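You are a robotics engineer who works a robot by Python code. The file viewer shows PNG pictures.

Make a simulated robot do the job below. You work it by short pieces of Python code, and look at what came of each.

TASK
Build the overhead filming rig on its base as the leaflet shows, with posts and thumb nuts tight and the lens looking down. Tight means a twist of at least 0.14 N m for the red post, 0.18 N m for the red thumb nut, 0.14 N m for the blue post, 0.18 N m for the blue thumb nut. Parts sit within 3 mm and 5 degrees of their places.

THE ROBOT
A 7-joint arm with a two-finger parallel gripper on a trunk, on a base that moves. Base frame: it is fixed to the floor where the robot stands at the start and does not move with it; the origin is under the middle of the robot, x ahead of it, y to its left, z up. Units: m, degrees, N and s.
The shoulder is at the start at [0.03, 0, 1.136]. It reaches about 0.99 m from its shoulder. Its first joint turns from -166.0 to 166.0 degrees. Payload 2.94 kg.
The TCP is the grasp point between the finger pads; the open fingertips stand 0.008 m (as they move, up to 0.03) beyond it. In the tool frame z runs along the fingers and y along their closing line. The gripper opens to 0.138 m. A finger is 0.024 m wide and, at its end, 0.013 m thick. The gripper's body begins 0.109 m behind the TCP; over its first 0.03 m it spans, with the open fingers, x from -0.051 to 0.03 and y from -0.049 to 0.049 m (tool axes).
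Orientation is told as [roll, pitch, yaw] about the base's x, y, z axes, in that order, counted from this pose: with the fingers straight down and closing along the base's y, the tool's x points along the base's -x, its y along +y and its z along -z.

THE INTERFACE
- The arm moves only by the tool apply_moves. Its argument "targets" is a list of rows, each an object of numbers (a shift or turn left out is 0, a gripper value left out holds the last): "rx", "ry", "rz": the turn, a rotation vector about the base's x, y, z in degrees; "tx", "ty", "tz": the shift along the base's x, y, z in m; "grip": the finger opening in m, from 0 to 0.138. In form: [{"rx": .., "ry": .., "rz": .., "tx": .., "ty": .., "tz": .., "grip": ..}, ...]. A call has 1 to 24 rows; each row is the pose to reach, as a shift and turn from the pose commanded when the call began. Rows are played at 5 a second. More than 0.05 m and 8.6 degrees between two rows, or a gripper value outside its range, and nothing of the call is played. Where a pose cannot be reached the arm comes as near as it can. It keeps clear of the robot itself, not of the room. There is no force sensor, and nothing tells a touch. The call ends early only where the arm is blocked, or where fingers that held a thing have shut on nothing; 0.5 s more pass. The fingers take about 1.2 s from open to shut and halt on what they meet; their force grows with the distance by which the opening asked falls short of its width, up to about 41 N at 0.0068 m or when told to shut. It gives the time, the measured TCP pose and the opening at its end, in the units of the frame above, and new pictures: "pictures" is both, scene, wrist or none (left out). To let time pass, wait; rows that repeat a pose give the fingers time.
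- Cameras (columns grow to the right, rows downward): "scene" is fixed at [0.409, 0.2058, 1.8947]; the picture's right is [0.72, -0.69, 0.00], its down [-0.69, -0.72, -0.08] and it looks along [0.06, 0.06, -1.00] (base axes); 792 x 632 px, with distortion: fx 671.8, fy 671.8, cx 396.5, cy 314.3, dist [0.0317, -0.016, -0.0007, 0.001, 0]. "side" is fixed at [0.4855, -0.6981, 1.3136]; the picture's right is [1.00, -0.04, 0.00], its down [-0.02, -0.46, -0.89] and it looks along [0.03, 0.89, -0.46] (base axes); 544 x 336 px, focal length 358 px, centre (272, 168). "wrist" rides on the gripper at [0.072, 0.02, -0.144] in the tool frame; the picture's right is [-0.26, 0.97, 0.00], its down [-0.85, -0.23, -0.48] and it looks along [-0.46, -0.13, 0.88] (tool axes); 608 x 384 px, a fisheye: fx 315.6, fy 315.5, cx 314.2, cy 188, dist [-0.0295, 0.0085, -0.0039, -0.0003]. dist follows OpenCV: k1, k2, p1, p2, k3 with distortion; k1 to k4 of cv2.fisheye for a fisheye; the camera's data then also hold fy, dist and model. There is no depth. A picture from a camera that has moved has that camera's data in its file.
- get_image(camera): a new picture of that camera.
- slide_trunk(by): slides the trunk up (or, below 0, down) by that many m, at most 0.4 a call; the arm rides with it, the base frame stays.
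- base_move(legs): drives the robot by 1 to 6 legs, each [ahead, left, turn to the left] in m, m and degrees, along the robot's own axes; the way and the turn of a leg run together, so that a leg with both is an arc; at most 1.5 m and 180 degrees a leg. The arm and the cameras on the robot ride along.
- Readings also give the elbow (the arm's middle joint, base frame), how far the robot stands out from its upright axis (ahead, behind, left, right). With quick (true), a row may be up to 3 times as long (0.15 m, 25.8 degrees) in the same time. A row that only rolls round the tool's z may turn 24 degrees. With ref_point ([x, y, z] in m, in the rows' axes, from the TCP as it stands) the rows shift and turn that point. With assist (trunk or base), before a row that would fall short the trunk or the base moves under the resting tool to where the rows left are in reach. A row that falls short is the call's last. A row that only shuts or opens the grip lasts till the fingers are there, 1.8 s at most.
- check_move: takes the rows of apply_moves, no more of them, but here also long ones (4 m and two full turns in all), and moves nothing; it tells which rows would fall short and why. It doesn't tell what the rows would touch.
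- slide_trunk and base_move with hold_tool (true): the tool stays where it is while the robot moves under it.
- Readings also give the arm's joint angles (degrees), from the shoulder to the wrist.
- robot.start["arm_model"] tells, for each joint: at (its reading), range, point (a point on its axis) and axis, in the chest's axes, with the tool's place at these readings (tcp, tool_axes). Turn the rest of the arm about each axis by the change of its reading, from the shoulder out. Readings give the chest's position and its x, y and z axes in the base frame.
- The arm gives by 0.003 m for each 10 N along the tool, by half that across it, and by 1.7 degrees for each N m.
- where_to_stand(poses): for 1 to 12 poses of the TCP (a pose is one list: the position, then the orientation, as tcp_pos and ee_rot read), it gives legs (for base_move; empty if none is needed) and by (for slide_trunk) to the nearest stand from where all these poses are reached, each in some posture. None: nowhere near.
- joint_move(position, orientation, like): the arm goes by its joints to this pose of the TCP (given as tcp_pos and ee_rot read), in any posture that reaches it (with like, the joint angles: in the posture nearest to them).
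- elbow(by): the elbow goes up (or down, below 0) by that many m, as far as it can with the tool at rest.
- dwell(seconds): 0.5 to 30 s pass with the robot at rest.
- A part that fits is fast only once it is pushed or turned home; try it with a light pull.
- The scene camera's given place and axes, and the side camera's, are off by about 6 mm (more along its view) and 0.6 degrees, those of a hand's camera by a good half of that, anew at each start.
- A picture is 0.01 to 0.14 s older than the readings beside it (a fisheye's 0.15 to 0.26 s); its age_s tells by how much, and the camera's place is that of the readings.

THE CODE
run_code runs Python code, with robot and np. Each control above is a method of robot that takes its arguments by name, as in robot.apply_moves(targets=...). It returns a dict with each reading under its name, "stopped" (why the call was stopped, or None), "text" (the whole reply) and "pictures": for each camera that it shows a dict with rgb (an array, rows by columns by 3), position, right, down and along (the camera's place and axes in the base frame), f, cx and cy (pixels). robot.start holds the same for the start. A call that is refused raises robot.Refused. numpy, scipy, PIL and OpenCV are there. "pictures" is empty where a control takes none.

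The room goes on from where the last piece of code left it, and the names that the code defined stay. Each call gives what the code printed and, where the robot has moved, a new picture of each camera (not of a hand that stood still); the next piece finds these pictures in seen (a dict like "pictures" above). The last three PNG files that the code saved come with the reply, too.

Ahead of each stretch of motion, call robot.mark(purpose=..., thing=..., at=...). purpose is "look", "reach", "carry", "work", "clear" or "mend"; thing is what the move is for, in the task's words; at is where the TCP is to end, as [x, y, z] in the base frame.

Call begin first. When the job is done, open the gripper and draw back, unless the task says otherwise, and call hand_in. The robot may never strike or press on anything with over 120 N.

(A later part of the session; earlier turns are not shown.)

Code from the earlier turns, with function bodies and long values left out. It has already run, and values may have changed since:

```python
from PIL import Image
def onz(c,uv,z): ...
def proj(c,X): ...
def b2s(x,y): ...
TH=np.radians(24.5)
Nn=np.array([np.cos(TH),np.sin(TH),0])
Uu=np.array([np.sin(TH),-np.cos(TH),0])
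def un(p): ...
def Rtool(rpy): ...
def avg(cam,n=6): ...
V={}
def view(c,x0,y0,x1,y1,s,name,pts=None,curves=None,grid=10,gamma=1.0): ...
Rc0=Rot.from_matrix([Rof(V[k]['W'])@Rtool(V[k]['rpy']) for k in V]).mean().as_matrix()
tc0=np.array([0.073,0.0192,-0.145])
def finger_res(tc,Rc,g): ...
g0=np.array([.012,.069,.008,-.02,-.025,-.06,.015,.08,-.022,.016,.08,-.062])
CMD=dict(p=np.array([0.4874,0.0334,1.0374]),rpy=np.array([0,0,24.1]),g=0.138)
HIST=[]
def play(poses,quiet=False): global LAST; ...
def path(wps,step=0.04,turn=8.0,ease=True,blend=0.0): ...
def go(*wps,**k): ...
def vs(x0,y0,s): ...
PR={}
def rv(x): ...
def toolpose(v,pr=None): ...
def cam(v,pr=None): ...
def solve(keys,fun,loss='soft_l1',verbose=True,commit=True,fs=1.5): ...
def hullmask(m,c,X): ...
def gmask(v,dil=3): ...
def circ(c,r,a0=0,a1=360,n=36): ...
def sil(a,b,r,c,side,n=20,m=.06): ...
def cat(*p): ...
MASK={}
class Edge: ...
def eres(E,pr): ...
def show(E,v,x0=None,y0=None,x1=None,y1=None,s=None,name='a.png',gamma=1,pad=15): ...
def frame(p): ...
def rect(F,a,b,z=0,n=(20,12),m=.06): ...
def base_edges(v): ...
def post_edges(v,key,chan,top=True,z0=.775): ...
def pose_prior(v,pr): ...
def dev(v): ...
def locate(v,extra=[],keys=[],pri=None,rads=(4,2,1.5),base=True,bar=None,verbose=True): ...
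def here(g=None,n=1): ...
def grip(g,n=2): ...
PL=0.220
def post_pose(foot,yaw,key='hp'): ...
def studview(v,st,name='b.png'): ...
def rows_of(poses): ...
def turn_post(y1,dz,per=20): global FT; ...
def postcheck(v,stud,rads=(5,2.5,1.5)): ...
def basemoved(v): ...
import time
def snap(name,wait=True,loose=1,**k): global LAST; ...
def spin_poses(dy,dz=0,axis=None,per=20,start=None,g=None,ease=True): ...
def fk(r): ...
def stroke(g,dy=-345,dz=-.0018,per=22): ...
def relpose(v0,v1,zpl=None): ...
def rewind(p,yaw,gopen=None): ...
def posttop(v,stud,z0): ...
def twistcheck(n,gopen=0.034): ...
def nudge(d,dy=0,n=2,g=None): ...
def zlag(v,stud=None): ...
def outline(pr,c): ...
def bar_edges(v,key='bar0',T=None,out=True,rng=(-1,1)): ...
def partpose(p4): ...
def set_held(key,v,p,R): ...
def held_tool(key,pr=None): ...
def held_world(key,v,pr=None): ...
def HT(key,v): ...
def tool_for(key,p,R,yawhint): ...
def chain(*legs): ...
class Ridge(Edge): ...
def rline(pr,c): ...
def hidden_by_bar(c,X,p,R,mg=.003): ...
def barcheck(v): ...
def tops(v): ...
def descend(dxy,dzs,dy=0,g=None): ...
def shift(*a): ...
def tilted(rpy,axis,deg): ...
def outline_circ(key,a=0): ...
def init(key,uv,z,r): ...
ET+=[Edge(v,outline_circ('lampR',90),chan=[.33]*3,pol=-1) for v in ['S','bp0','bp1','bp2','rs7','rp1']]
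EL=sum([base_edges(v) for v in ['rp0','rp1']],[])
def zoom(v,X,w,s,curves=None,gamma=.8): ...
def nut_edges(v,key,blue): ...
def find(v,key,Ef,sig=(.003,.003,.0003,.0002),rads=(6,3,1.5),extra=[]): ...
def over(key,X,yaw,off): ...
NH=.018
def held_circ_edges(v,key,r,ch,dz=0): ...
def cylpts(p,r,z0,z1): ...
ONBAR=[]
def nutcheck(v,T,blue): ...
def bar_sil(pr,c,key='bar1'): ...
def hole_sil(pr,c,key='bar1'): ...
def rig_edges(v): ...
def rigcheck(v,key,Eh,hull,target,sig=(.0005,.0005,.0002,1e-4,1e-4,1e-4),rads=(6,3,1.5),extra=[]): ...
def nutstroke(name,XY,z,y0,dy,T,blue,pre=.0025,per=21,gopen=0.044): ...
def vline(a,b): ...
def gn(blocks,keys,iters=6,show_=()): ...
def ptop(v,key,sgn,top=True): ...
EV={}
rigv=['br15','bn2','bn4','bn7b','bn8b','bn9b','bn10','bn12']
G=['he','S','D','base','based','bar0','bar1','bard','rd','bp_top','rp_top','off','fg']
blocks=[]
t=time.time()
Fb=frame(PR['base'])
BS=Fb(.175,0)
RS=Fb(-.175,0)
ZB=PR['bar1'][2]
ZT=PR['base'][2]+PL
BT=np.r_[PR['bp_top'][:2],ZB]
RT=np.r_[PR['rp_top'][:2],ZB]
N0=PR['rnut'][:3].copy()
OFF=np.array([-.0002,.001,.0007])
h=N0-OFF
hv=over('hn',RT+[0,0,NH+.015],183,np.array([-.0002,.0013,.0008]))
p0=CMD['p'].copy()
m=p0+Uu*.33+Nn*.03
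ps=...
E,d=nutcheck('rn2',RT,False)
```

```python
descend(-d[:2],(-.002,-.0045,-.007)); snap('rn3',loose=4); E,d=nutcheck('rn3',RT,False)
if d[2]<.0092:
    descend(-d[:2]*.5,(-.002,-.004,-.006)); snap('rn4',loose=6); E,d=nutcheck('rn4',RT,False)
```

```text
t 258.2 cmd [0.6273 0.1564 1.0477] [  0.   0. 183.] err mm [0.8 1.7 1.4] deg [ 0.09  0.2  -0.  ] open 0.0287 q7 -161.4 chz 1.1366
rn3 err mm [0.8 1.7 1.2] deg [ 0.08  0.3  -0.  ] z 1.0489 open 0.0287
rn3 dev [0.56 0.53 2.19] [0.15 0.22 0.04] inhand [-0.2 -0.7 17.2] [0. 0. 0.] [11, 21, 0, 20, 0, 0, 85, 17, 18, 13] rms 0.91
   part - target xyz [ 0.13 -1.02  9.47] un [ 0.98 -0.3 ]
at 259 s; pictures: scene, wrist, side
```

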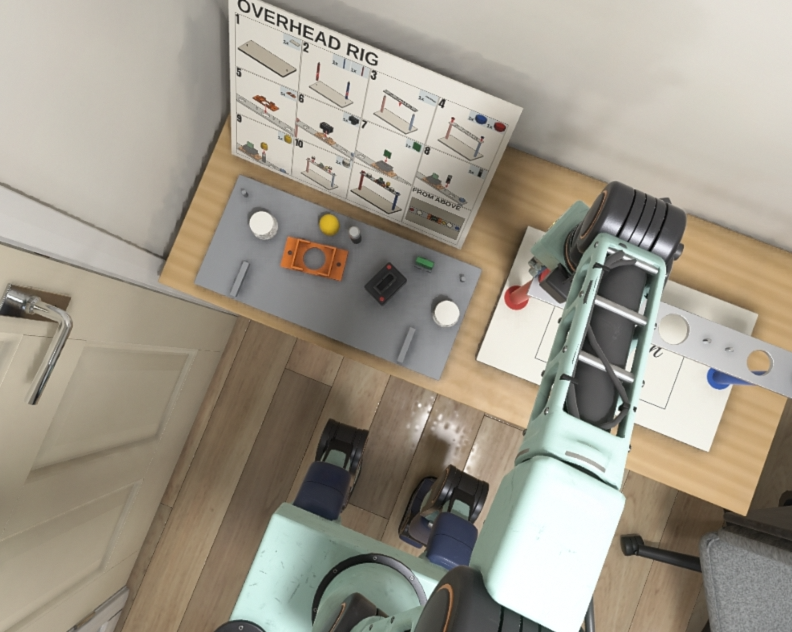

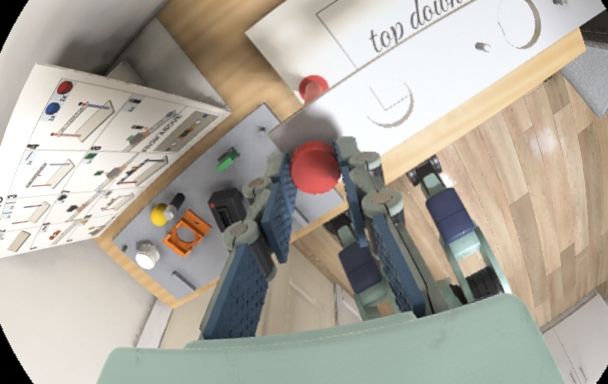

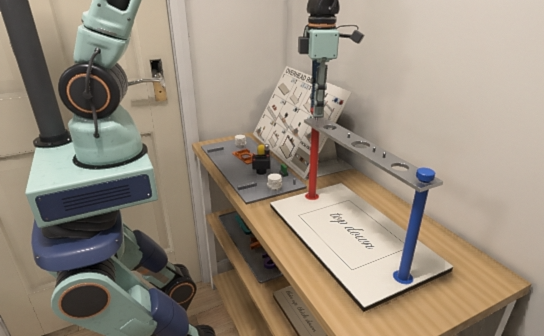

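```python
descend(np.array([-.0001,.0008]),(.001,-.0005,-.002)); snap('rn4',loose=4); E,d=nutcheck('rn4',RT,False)
if d[2]<.008:
    descend(-d[:2]*.4,(-.002,-.004,-.0052)); snap('rn5',loose=6); E,d=nutcheck('rn5',RT,False)
```

```text
t 259.4 cmd [0.6272 0.1572 1.0457] [  0.   0. 183.] err mm [-0.5  1.3  0.6] deg [-0.02  0.3   0.  ] open 0.0287 q7 -161.3 chz 1.1365
rn4 err mm [-0.5  1.3  0.6] deg [-0.02  0.3   0.  ] z 1.0463 open 0.0287
rn4 dev [-0.01  0.22  1.42] [0.08 0.16 0.06] inhand [-0.1 -0.6 17.1] [0. 0. 0.] [11, 21, 0, 20, 0, 0, 83, 14, 18, 13] rms 0.77
   part - target xyz [-0.47 -0.67  6.77] un [ 0.41 -0.7 ]
t 260.6 cmd [0.6274 0.1575 1.0405] [  0.   0. 183.] err mm [-0.6  0.4  2.4] deg [-0.01  0.2   0.  ] open 0.0287 q7 -161.1 chz 1.1366
rn5 err mm [-0.6  0.4  2.4] deg [-0.01  0.2   0.  ] z 1.0429 open 0.0287
rn5 dev [-0.02  0.37  3.88] [0.1  0.12 0.09] inhand [-0.2 -0.7 17.1] [0. 0. 0.] [11, 21, 0, 21, 0, 0, 85, 14, 18, 8] rms 0.71
   part - target xyz [-0.33 -0.14  4.04] un [-0.01 -0.36]
at 261 s; pictures: scene, wrist, side
```

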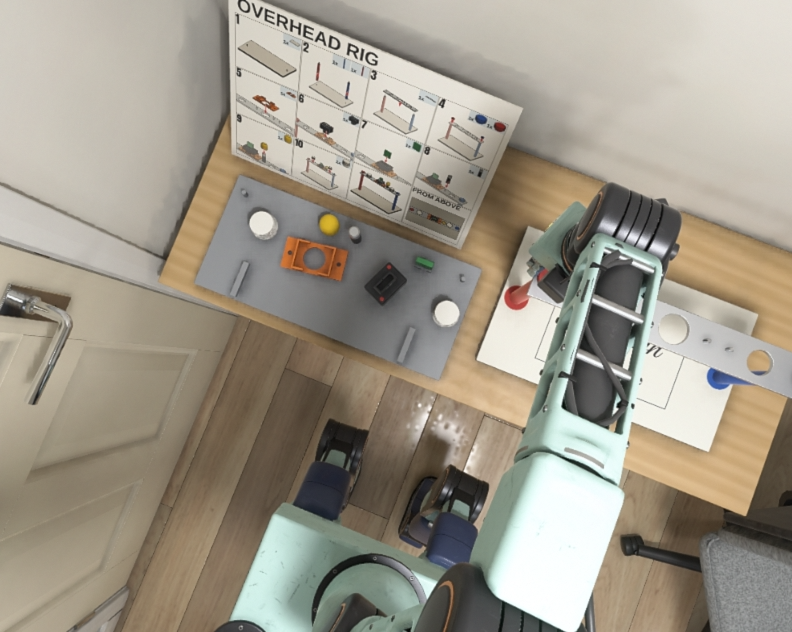

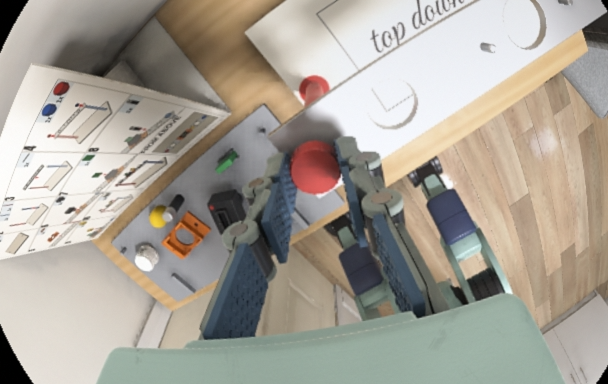

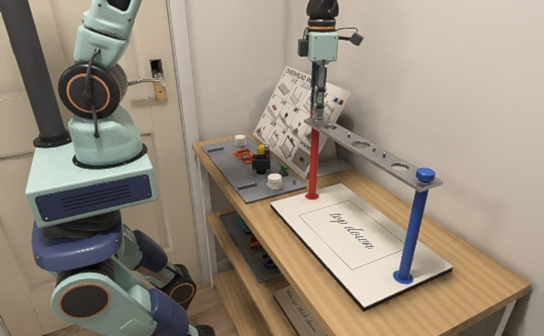

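```python
robot.mark(purpose='work',thing='red thumb nut',at=[float(RT[0]),float(RT[1]),1.039])
AX=CMD['p']+Rtool(CMD['rpy'])@np.array([-.0002,-.0005,0]); print(AX)
ps=spin_poses(-343,-.0015,axis=AX,per=21)
print(robot.check_move(targets=rows_of(ps))['text'])
play(ps); z0=LAST['tcp_pos'][2]
play([(np.r_[CMD['p'][:2],1.0440],CMD['rpy'],None)]); snap('rn6',loose=8); E,d=nutcheck('rn6',RT,False); print(z0,LAST['tcp_pos'])
```

```text
[0.6272 0.158  1.0405]
every row is in reach
t 265.1 cmd [0.6276 0.1576 1.039 ] [   0.    0. -160.] err mm [0.3 1.1 3.7] deg [0.  0.  0.1] open 0.0287 q7 154.5 chz 1.1373
t 265.5 cmd [0.6276 0.1576 1.044 ] [   0.    0. -160.] err mm [ 0.3  1.1 -1.2] deg [-0.09 -0.03  0.  ] open 0.0287 q7 154.6 chz 1.137
rn6 err mm [ 0.4  1.1 -1.2] deg [-0.09 -0.03  0.  ] z 1.0428 open 0.0287
rn6 dev [-0.16  0.49 -0.85] [0.02 0.   0.1 ] inhand [-1.2 -0.5 18.2] [0. 0. 0.] [17, 28, 28, 33, 6, 3, 116, 20, 18, 16] rms 0.73
   part - target xyz [-1.39 -0.56  1.68] un [-0.07 -1.5 ]
1.0427 [0.628, 0.1587, 1.0428]
at 266 s; pictures: scene, wrist, side
```

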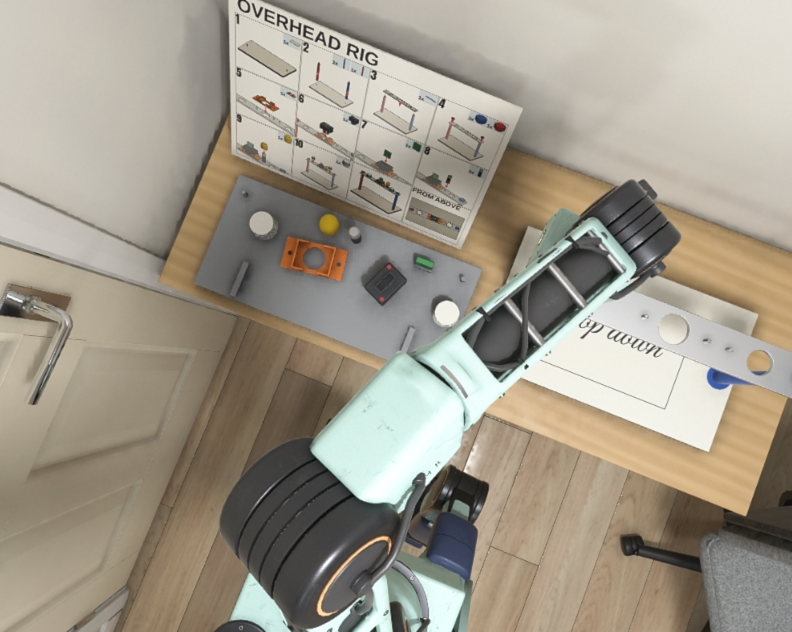

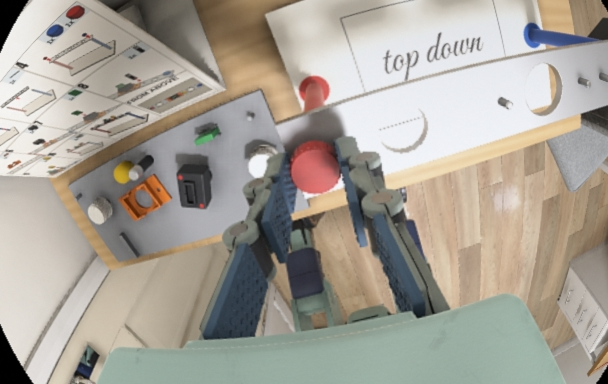

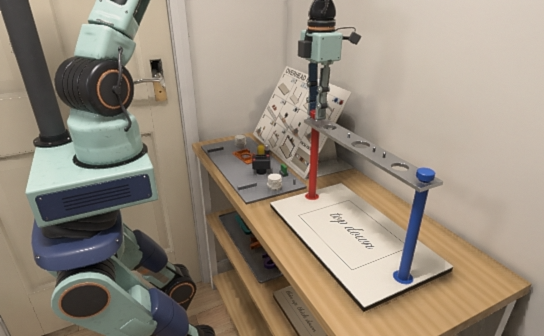

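```python
NX=np.array([0.6273,0.1579])
play([(np.r_[CMD['p'][:2],1.0425],CMD['rpy'],None)],quiet=True)
for z in (1.0425,1.0418,1.0412):
    rewind([*NX,z],185,0.043)
    stroke(0.0,dy=-346,dz=-.0017,per=21)
    if HIST[-1][3][2]>0.8: print('resists'); break
else:
    rewind([*NX,1.0412],185,0.043)
    st=(CMD['p']+[0,0,-.002],CMD['rpy'].copy(),0.0)
    play(here(0.0,3)+[st]+spin_poses(-105,-.0002,start=st,per=11))
snap('rn7',loose=12); nutcheck('rn7',RT,False); basemoved('rn7')
```

```text
t 270.7 cmd [0.6273 0.1579 1.0425] [  0.   0. 185.] err mm [0.5 1.1 0. ] deg [-0.18 -0.22  0.1 ] open 0.0433 q7 -162.4 chz 1.1365
t 275.8 cmd [0.6273 0.1579 1.0408] [   0.    0. -161.] err mm [0.7 2.1 0.3] deg [-0.06 -0.13 -0.1 ] open 0.0299 q7 155.5 chz 1.137
t 280.2 cmd [0.6273 0.1579 1.0418] [  0.   0. 185.] err mm [0.6 0.4 0.6] deg [-0.19 -0.12  0.3 ] open 0.0427 q7 -162.6 chz 1.1367
t 285.2 cmd [0.6273 0.1579 1.0401] [   0.    0. -161.] err mm [-0.8  1.3  1.3] deg [-0.03 -0.22 -0.  ] open 0.0291 q7 155.9 chz 1.1359
t 289.3 cmd [0.6273 0.1579 1.0412] [  0.   0. 185.] err mm [-0.5  0.5  0.5] deg [ 0.11 -0.09  0.2 ] open 0.0432 q7 -163.0 chz 1.1358
t 294.4 cmd [0.6273 0.1579 1.0395] [   0.    0. -161.] err mm [0.1 0.7 0.6] deg [ 0.03 -0.09 -0.3 ] open 0.0301 q7 156.1 chz 1.1355
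t 298.4 cmd [0.6273 0.1579 1.0412] [  0.   0. 185.] err mm [-0.3  1.8  0.6] deg [-0.2  -0.02  0.2 ] open 0.0427 q7 -162.2 chz 1.1358
t 302.2 cmd [0.6273 0.1579 1.039 ] [ 0.  0. 80.] err mm [-0.4  0.5  2.2] deg [-0.03 -0.2   1.5 ] open 0.0297 q7 -65.2 chz 1.136
rn7 err mm [-0.4  0.5  2.2] deg [-0.25 -0.26  1.2 ] z 1.0412 open 0.0297
rn7 dev [-0.54  0.66  2.96] [-0.01 -0.28  1.36] inhand [ 0.5 -0.1 18.3] [0. 0. 0.] [11, 19, 0, 19, 0, 0, 75, 36, 18, 10] rms 0.73
   part - target xyz [-0.57 -0.69  0.46] un [ 0.39 -0.8 ]
base moved mm [-0.02 -0.17] deg -0.06
at 303 s; pictures: scene, wrist, side
```

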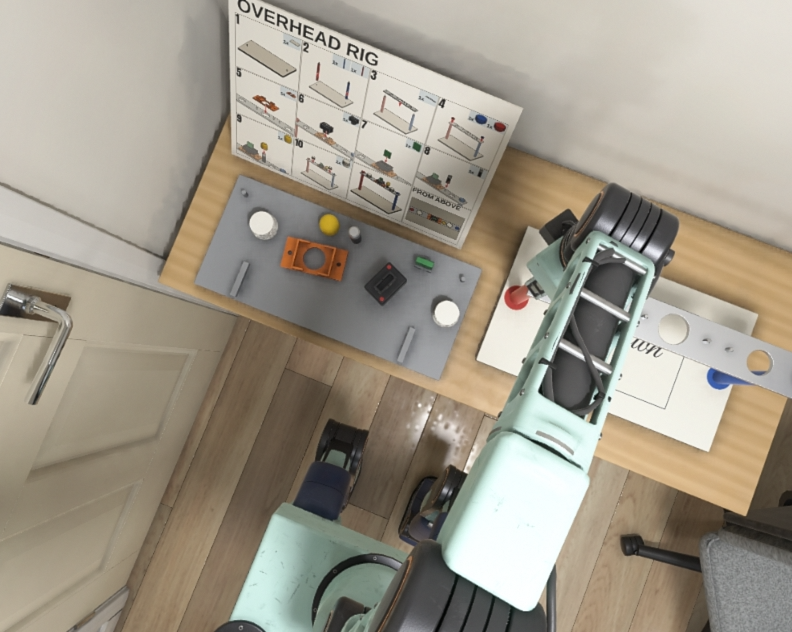

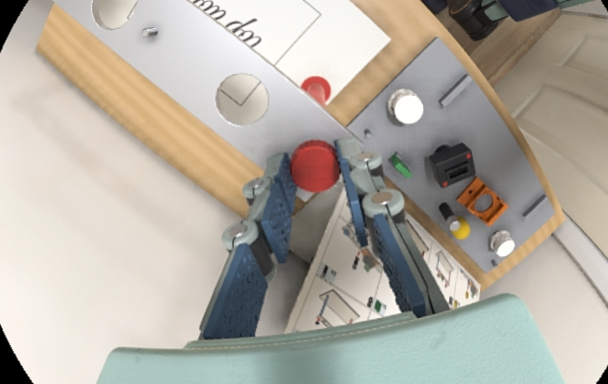

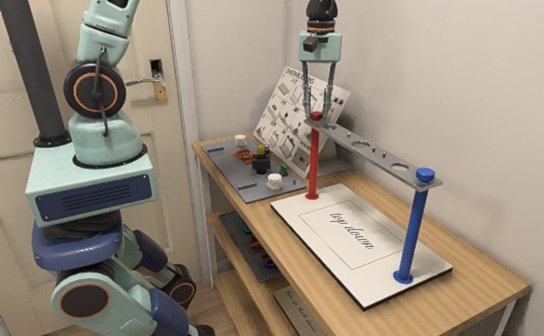

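```python
robot.mark(purpose='clear',thing='red thumb nut',at=[float(NX[0]),float(NX[1]),1.08])
grip(0.046,1); snap('rn8'); ONBAR.append(cylpts(RT,.016,0,.019))
view(V['br1']['W'],345,0,495,160,7,'a.png',gamma=.8)
view(V['bn1']['W'],305,10,475,140,7,'b.png',gamma=.55)
view(V['bn1']['W'],385,135,525,280,7,'c.png',gamma=.7)
```

```text
t 303.2 cmd [0.6273 0.1579 1.039 ] [ 0.  0. 80.] err mm [-0.4  0.9 -0.4] deg [-0.13 -0.18  0.3 ] open 0.0456 q7 -64.2 chz 1.136
rn8 err mm [-0.1  1.  -0.2] deg [-0.15 -0.28  0.2 ] z 1.0388 open 0.0456
at 304 s; pictures: scene, wrist, side, a.png, b.png, c.png
```

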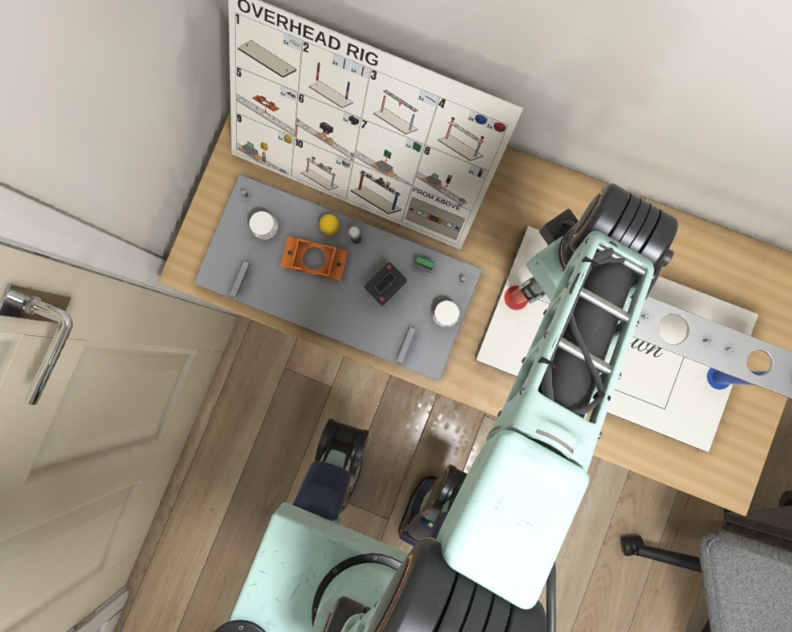

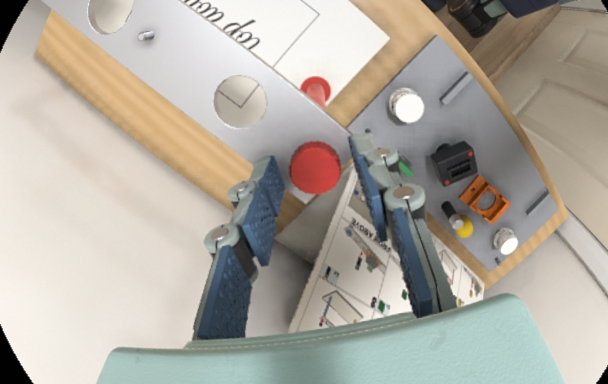

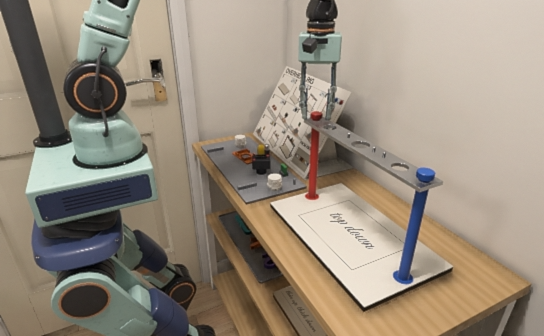

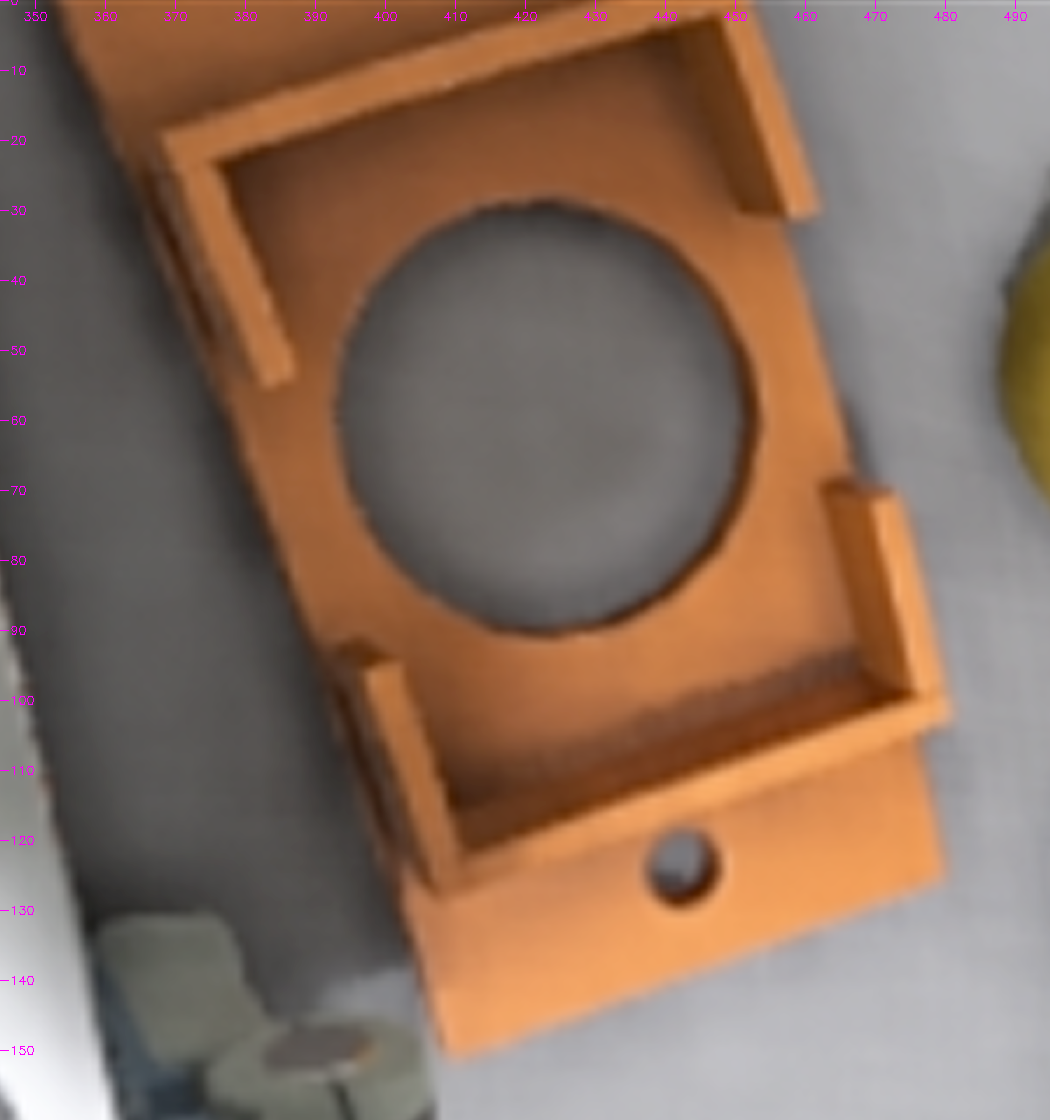

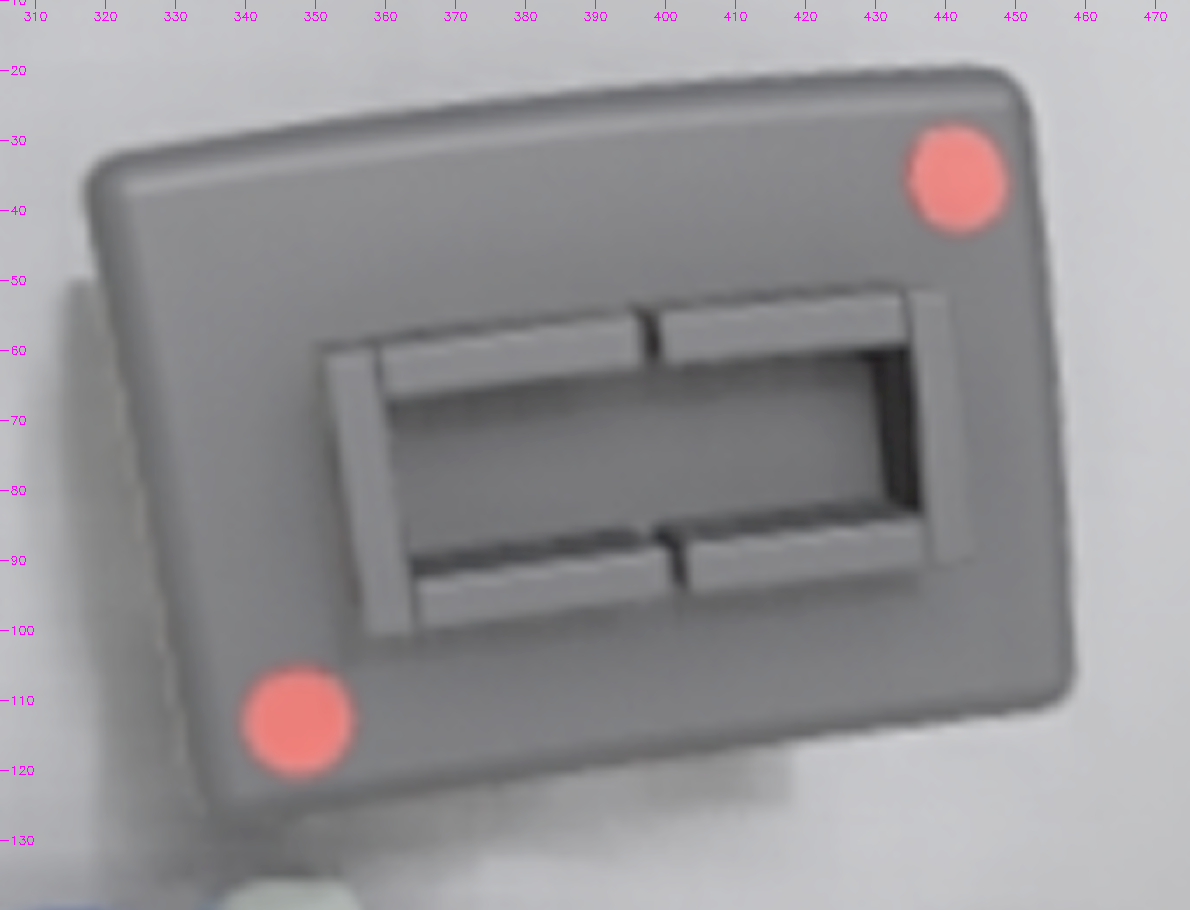

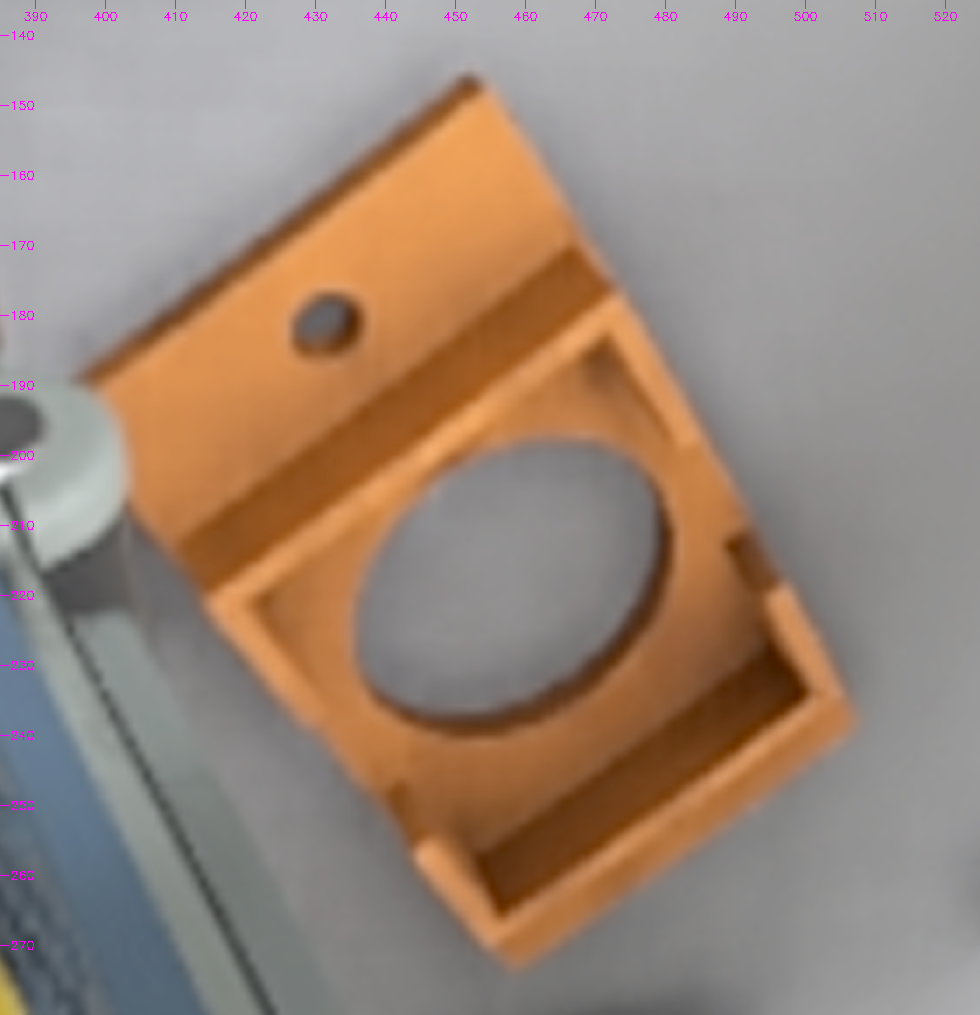

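```python
Image.fromarray(np.hstack([view(V['bn1']['W'],200,15,280,95,9,None,gamma=.7),view(V['br0']['W'],460,200,520,280,9,None,gamma=.7)])).save('a.png')
Image.fromarray(np.hstack([view(V['br1']['W'],480,20,580,180,6,None,gamma=.7),view(V['br0']['W'],450,10,550,170,6,None,gamma=.7)])).save('b.png')
Image.fromarray(np.vstack([view(V['rp1']['W'],20,0,310,100,5,None,gamma=.7),view(avg('side',16),225,128,305,195,18.125,None,gamma=.8)])).save('c.png')
```

```text
at 304 s; pictures: a.png, b.png, c.png
```

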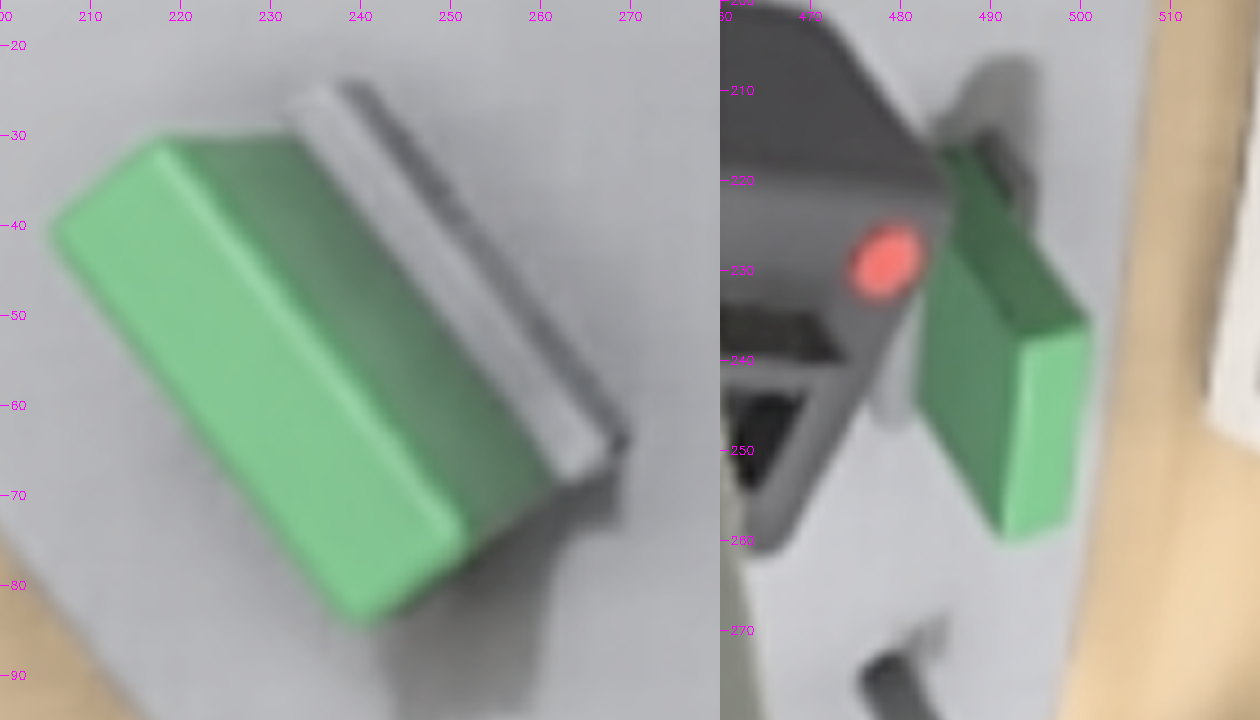

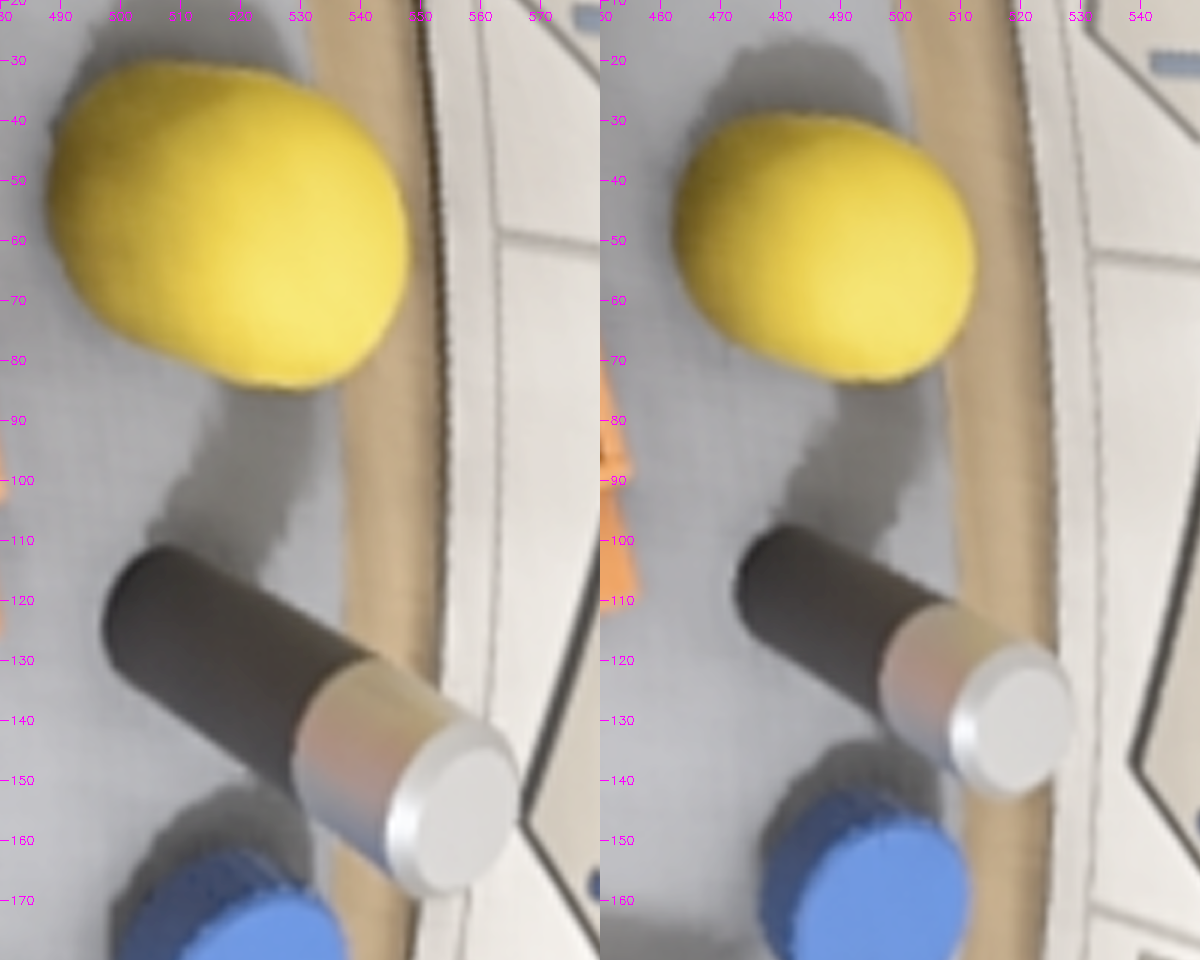

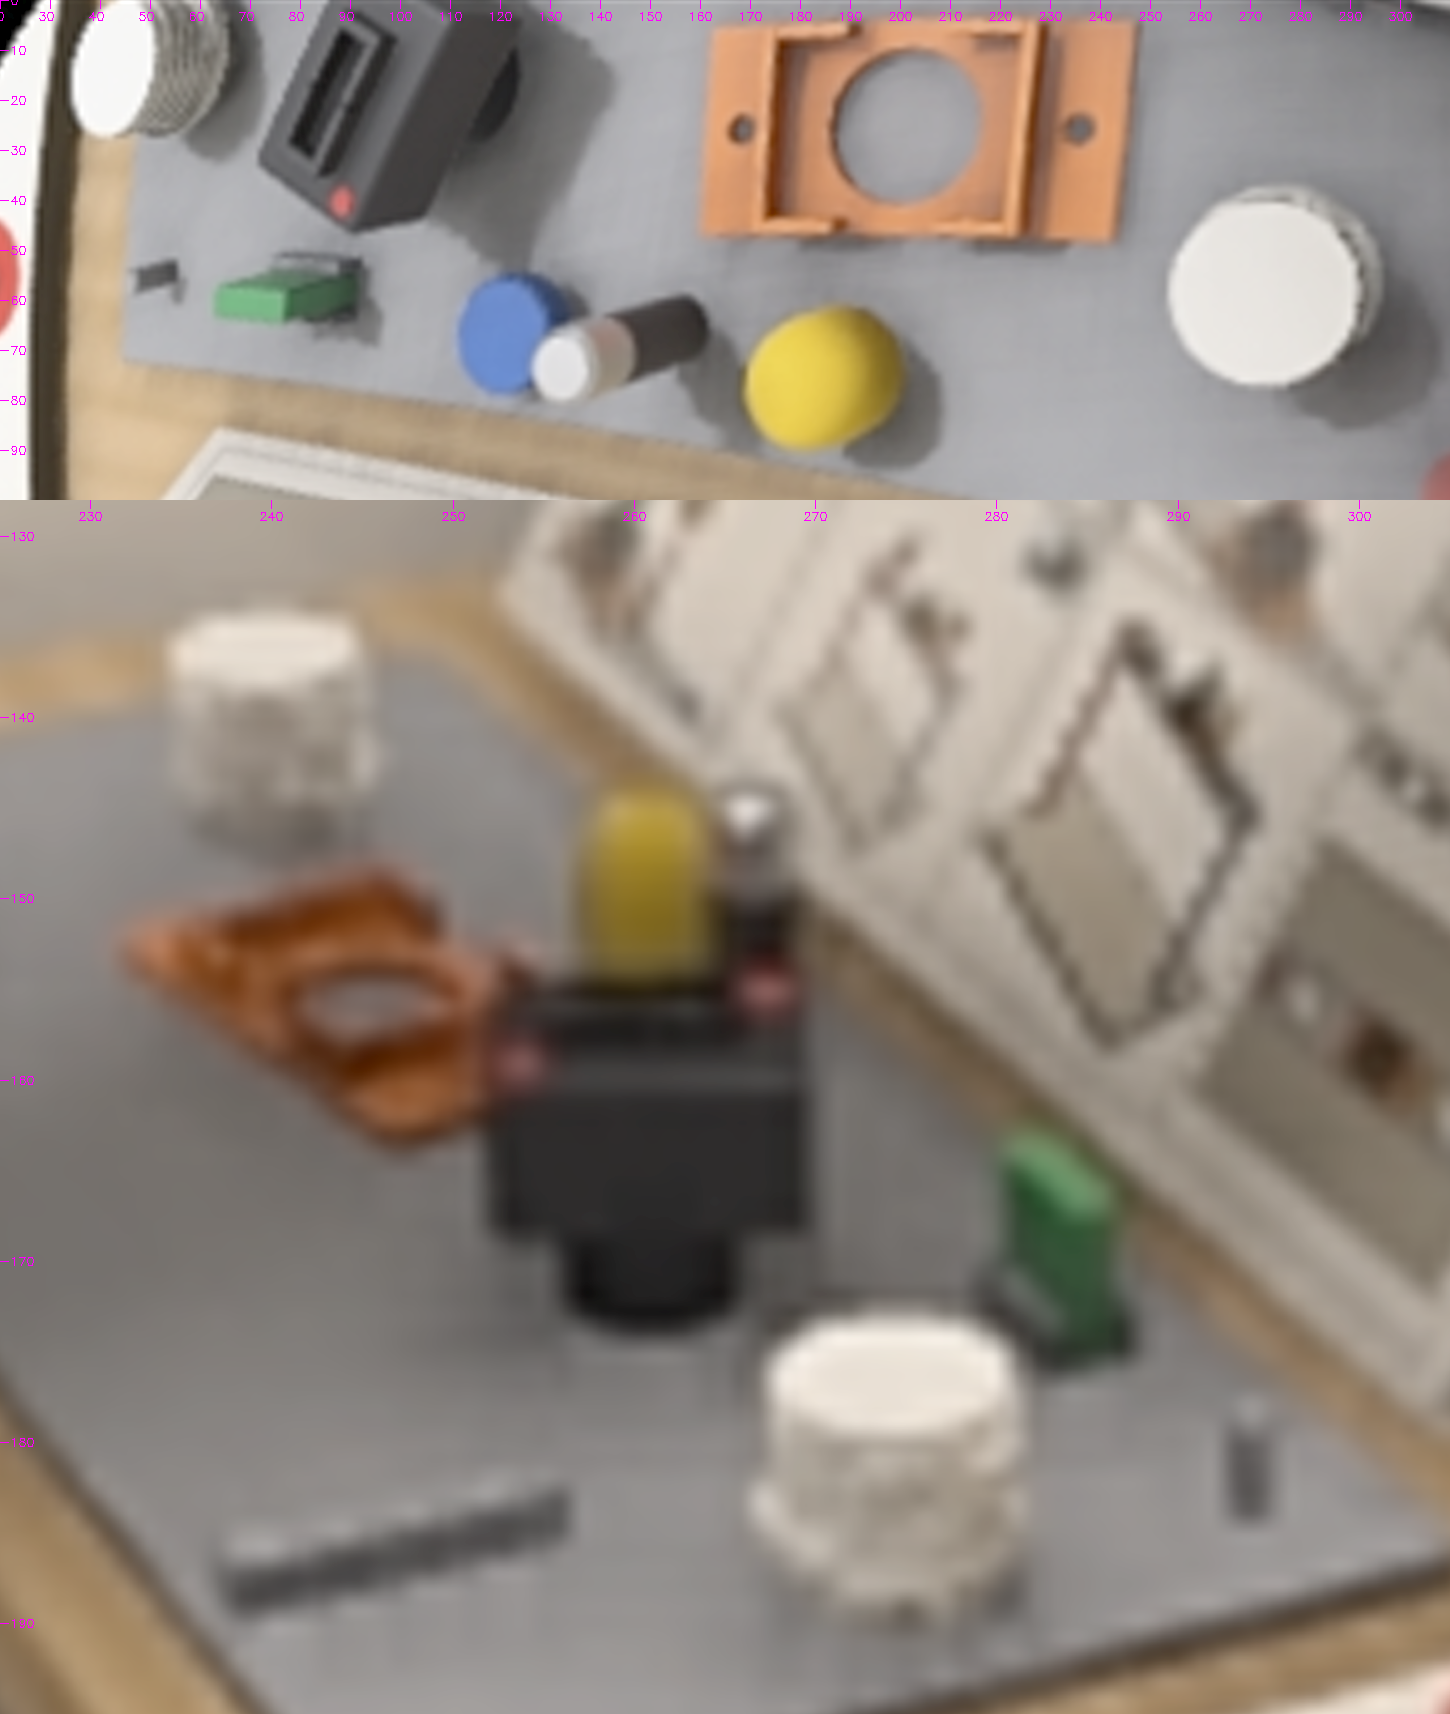

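```python
PR['crad']=np.r_[onz(cam('S'),b2s(671,643),.772),np.radians(33)]
PR['cd']=np.array([.052,.026,.041,.034,.012,.003,.013,.0195,.0033])
PR['camp']=np.r_[onz(cam('S'),b2s(1027,765),.823),np.radians(92)]
PR['cmd']=np.array([.031,.022,.024,.015,.0035,.015,.0045,.003,.008])  # a,b,dotx,doty,dotr,slot a,b,wall,height
PR['card']=np.r_[onz(cam('S'),b2s(1225,660),.803),TH]; PR['cardd']=np.array([.015,.004])
PR['mic']=np.r_[onz(cam('S'),b2s(872,505),.828),.009]; PR['micd']=np.array([.008,.018])
PR['foam']=np.r_[onz(cam('S'),b2s(746,474),.790),.016]
def CP(kind,su,sn=0):
    def f(pr):
        F=frame(pr['crad']); a,b,hx,wx,wh,wt,gp=pr['cd'][:7]
        return {'pl':F(su*a,sn*b),'h':F(su*hx,0),'wo':F(su*wx,sn*b,wh),'wi':F(su*(wx-wt),sn*(b-wt),wh),'we':F(su*gp,sn*b,wh)}[kind]
    return f
def KP(kind,su,sn):
    def f(pr):
        F=frame(pr['camp']); a,b,dx,dy,dr,sa,sb,w,h=pr['cmd']
        return {'d':F(su*dx,sn*dy),'i':F(su*sa,sn*sb,h),'o':F(su*(sa+w),sn*(sb+w),h)}[kind]
    return f
GP=lambda su,sn:(lambda pr:frame(pr['card'])(su*pr['cardd'][0],sn*pr['cardd'][1]))
MP=lambda pr:pr['mic'][:3]
PO={}
def addp(v,f,*L): PO.setdefault(v,[]).extend([(g,f(*p)) for g,p in L])
addp('br1',vs(345,0,7),(CP('pl',1,-1),(447,1060)),(CP('pl',1,1),(946,880)),(CP('h',1),(683,868)),(CP('wo',1,-1),(432,892)),(CP('wo',1,1),(953,722)),(CP('wo',-1,-1),(160,133)),(CP('wi',-1,-1),(215,165)),(CP('wi',-1,1),(715,17)),(CP('wi',1,1),(916,700)),(CP('wi',1,-1),(456,862)),(CP('we',-1,-1),(263,388)),(CP('we',1,-1),(366,666)),(CP('we',-1,1),(819,214)),(CP('we',1,1),(896,490)))
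addp('bn1',vs(385,135,7),(CP('pl',1,-1),(490,87)),(CP('h',1),(327,324)),(CP('wo',1,-1),(617,288)),(CP('wo',1,1),(205,600)),(CP('wo',-1,-1),(857,715)),(CP('wo',-1,1),(517,968)),(CP('wi',1,-1),(607,333)),(CP('wi',1,1),(245,603)),(CP('wi',-1,-1),(809,693)),(CP('wi',-1,1),(500,916)))
addp('S',b2s,(CP('h',-1),(549,614)),(CP('h',1),(792,671)),(CP('pl',-1,1),(544,533)),(CP('pl',1,1),(843,604)),(KP('d',1,1),(1045,685)),(KP('d',-1,-1),(1009,846)),(MP,(872,505)))
addp('rp1',vs(20,0,5),(CP('h',1),(742,128)),(CP('h',-1),(1080,128)),(KP('d',1,1),(341,202)),(MP,(562,370)))
addp('bn1',vs(305,10,7),(KP('d',-1,-1),(957,178)),(KP('d',1,1),(297,720)),(KP('i',1,-1),(386,402)),(KP('i',-1,-1),(909,347)),(KP('i',-1,1),(924,513)),(KP('i',1,1),(412,578)),(KP('o',1,-1),(324,349)),(KP('o',-1,-1),(948,290)),(KP('o',-1,1),(970,560)),(KP('o',1,1),(368,636)))
addp('bn1',vs(200,15,9),(GP(1,-1),(160,130)),(GP(1,1),(45,230)),(GP(-1,1),(358,635)),(GP(-1,-1),(472,540)))
addp('br0',vs(460,200,9),(GP(-1,-1),(299,341)),(GP(-1,1),(371,324)),(GP(1,1),(350,525)),(GP(1,-1),(282,545)),(KP('d',1,1),(166,262)))
addp('br0',vs(450,10,6),(MP,(421,723))); addp('br1',vs(480,20,6),(MP,(460,815)))
TK=['crad','cd','camp','cmd','card','cardd','mic','micd','foam','lampL','lampR','bnut','rnut','tray']
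tviews=['br0','br1','bn0','bn1','rp0','rp1','rn0','rn1']
def vk(v): return [v[0]] if v[0] in 'SD' else ['v_'+v]
T0={k:PR[k].copy() for k in TK}
pb=[(lambda pr,v=v,L=L:(proj(cam(v,pr),[g(pr) for g,_ in L])-[u for _,u in L]).ravel()/.5,TK+vk(v),True) for v,L in PO.items()]
pb+=[(lambda pr,v=v:pose_prior(v,pr),['v_'+v],False) for v in tviews]+[(lambda pr:np.concatenate([(pr[k]-T0[k])/(.3 if len(pr[k])==4 else .02) for k in TK]),TK,False)]
for v in ['br0','br1']:
    E=[Edge(v,lambda pr,c:bar_sil(pr,c,'bar0'),sig=.9).meas(1.5),Edge(v,lambda pr,c:hole_sil(pr,c,'bar0'),sig=.7).meas(1.5)]; pb.append((lambda pr,E=E:eres(E,pr),vk(v),True))
gn(pb,TK+['v_'+v for v in tviews],10)
isor=lambda p:(p[:,0]>1.6*p[:,2])
def crad_edges(v,T=None):
    F=(lambda pr:frame(pr['crad'])) if T is None else (lambda pr:frame(np.array([0,0,0,np.pi/2]))); T=T or (lambda pr,X:X)
    return [Edge(v,lambda pr,c:T(pr,cat(*[circ(F(pr)(s*pr['cd'][2],0),pr['cd'][8],n=14) for s in (-1,1)])),chan=[1,0,0],pol=1,thr=15,test=lambda a,b:isor(b)),
            Edge(v,lambda pr,c:T(pr,circ(F(pr)(0,0),pr['cd'][7],n=40)),sig=.7,chan=[1,0,-.4],pol=1,test=lambda a,b:isor(b))]
def cam_edges(v,T=None,body=True):
    F=(lambda pr:frame(pr['camp'])) if T is None else (lambda pr:frame(np.array([0,0,0,np.pi/2]))); T=T or (lambda pr,X:X)
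    E=[Edge(v,lambda pr,c:T(pr,cat(*[circ(F(pr)(s*pr['cmd'][2],s*pr['cmd'][3]),pr['cmd'][4],n=14) for s in (-1,1)])),chan=[1,-1,0],pol=-1,thr=10,nomask=True)]
    if body: E.append(Edge(v,lambda pr,c:T(pr,rect(F(pr),*pr['cmd'][:2],z=-.002,n=(14,10),m=.12)),sig=.8,chan=[.33]*3,pol=1))
    return E
def foam_edges(v): return [Edge(v,lambda pr,c:cat(*[sil([*pr['foam'][:2],.779],[*pr['foam'][:2],.792],pr['foam'][3],c,s,n=5) for s in (-1,1)]),chan=[.5,.5,-1],thr=10)]
def mic_edges(v): return [Edge(v,lambda pr,c:cat(*[sil([*pr['mic'][:2],.772],[*pr['mic'][:2],.802],pr['micd'][0],c,s,n=8) for s in (-1,1)]),thr=10),
    Edge(v,lambda pr,c:(lambda an:circ([*pr['mic'][:2],pr['tray'][0]],pr['micd'][0],an+110,an+250,10))(np.degrees(np.arctan2(*(pr['mic'][:2]-c['position'][:2])[::-1]))),thr=10)]
ETT=list(ET)+sum([crad_edges(v) for v in ['S','br0','br1','bn0','bn1','rp0','rp1']],[])+sum([cam_edges(v,body=v in('bn0','bn1','S')) for v in ['S','br0','br1','bn0','bn1','rp0','rp1','rs7','rs8']],[])
ETT+=sum([foam_edges(v)+mic_edges(v) for v in ['S','br0','br1','rp0','rp1','rs7']],[])+[Edge(v,outline_circ('lampL',90),chan=[.33]*3,pol=-1) for v in ['rn0','rn1']]+nut_edges('rn0','rnut',False)+nut_edges('bn0','bnut',True)
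for rad in (4,2,1.3):
    for e in ETT: e.meas(rad)
    eb=[(lambda pr,E=[e for e in ETT if e.v==v]:eres(E,pr),TK+vk(v),True) for v in {e.v for e in ETT}]
    gn(pb+eb,TK+['v_'+v for v in tviews],4,TK if rad<2 else ())
print([np.degrees(PR[k][3]).round(2) for k in ['crad','camp','card']])
for v in tviews: print(v,*dev(v))
show(ETT,'bn1',190,0,530,290,3.5,name='a.png');show(ETT,'br1',340,0,580,290,3.5,name='b.png');
```

```text
rms 0.8125407268281448 last step 0.05089101331256996
rms 0.9593866003305099 last step 0.2576183081520166
rms 0.6784097721482787 last step 0.005693770493035019
crad [432.22 437.88 774.48 567.96] +- [0.07 0.07 0.18 1.32]
cd [51.86 24.66 41.9  32.64 11.    3.19 11.73 18.79  3.57] +- [0.25 0.1  0.06 0.14 0.2  0.13 0.15 0.04 0.04]
camp [ 485.92  321.14  824.1  1584.44] +- [0.07 0.07 0.12 2.77]
cmd [28.68 20.76 22.03 14.    3.07 14.94  4.96  2.91  7.26] +- [0.08 0.06 0.06 0.07 0.03 0.1  0.09 0.11 0.29]
card [556.83 303.79 802.75 431.61] +- [0.24 0.17 0.45 7.83]
cardd [14.17  4.06] +- [0.13 0.12]
mic [506.25 414.57 826.56   9.  ] +- [ 0.11  0.08  0.35 94.87]
micd [ 8.69 18.  ] +- [ 0.05 19.61]
foam [488.6  459.33 790.    15.79] +- [ 0.16  0.1  94.87  0.07]
lampL [409.73 532.09 809.58  19.12] +- [0.11 0.12 0.26 0.05]
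lampR [524.71 219.89 809.38  19.36] +- [0.09 0.1  0.3  0.06]
bnut [528.58 376.76 786.45  14.84] +- [0.07 0.08 0.16 0.06]
rnut [376.29 581.83 786.96  14.88] +- [0.13 0.24 0.78 0.07]
tray [769.49] +- [0.26]
rms 0.5778539927216915 last step 0.002807912722659831
[np.float64(32.54), np.float64(90.78), np.float64(24.73)]
br0 [-0.6282  0.9281  0.8987] [0.1394 0.0418 0.1284]
br1 [-0.3855  0.6333  0.9739] [0.1747 0.1751 0.1772]
bn0 [0.0366 0.447  0.3048] [-0.1422 -0.1385 -0.222 ]
bn1 [0.3038 1.1257 0.5126] [-0.1232 -0.0805  0.2344]
rp0 [1.0229 0.8969 1.3367] [-0.1268 -0.1501 -0.022 ]
rp1 [-0.4878  1.2364  0.3791] [-0.0712 -0.1736  0.0052]
rn0 [-1.07   -0.8776  1.0083] [ 0.003  -0.0504  0.0907]
rn1 [0.3282 0.1039 0.6909] [ 0.012  -0.1156  0.1175]
at 304 s; pictures: a.png, b.png
```

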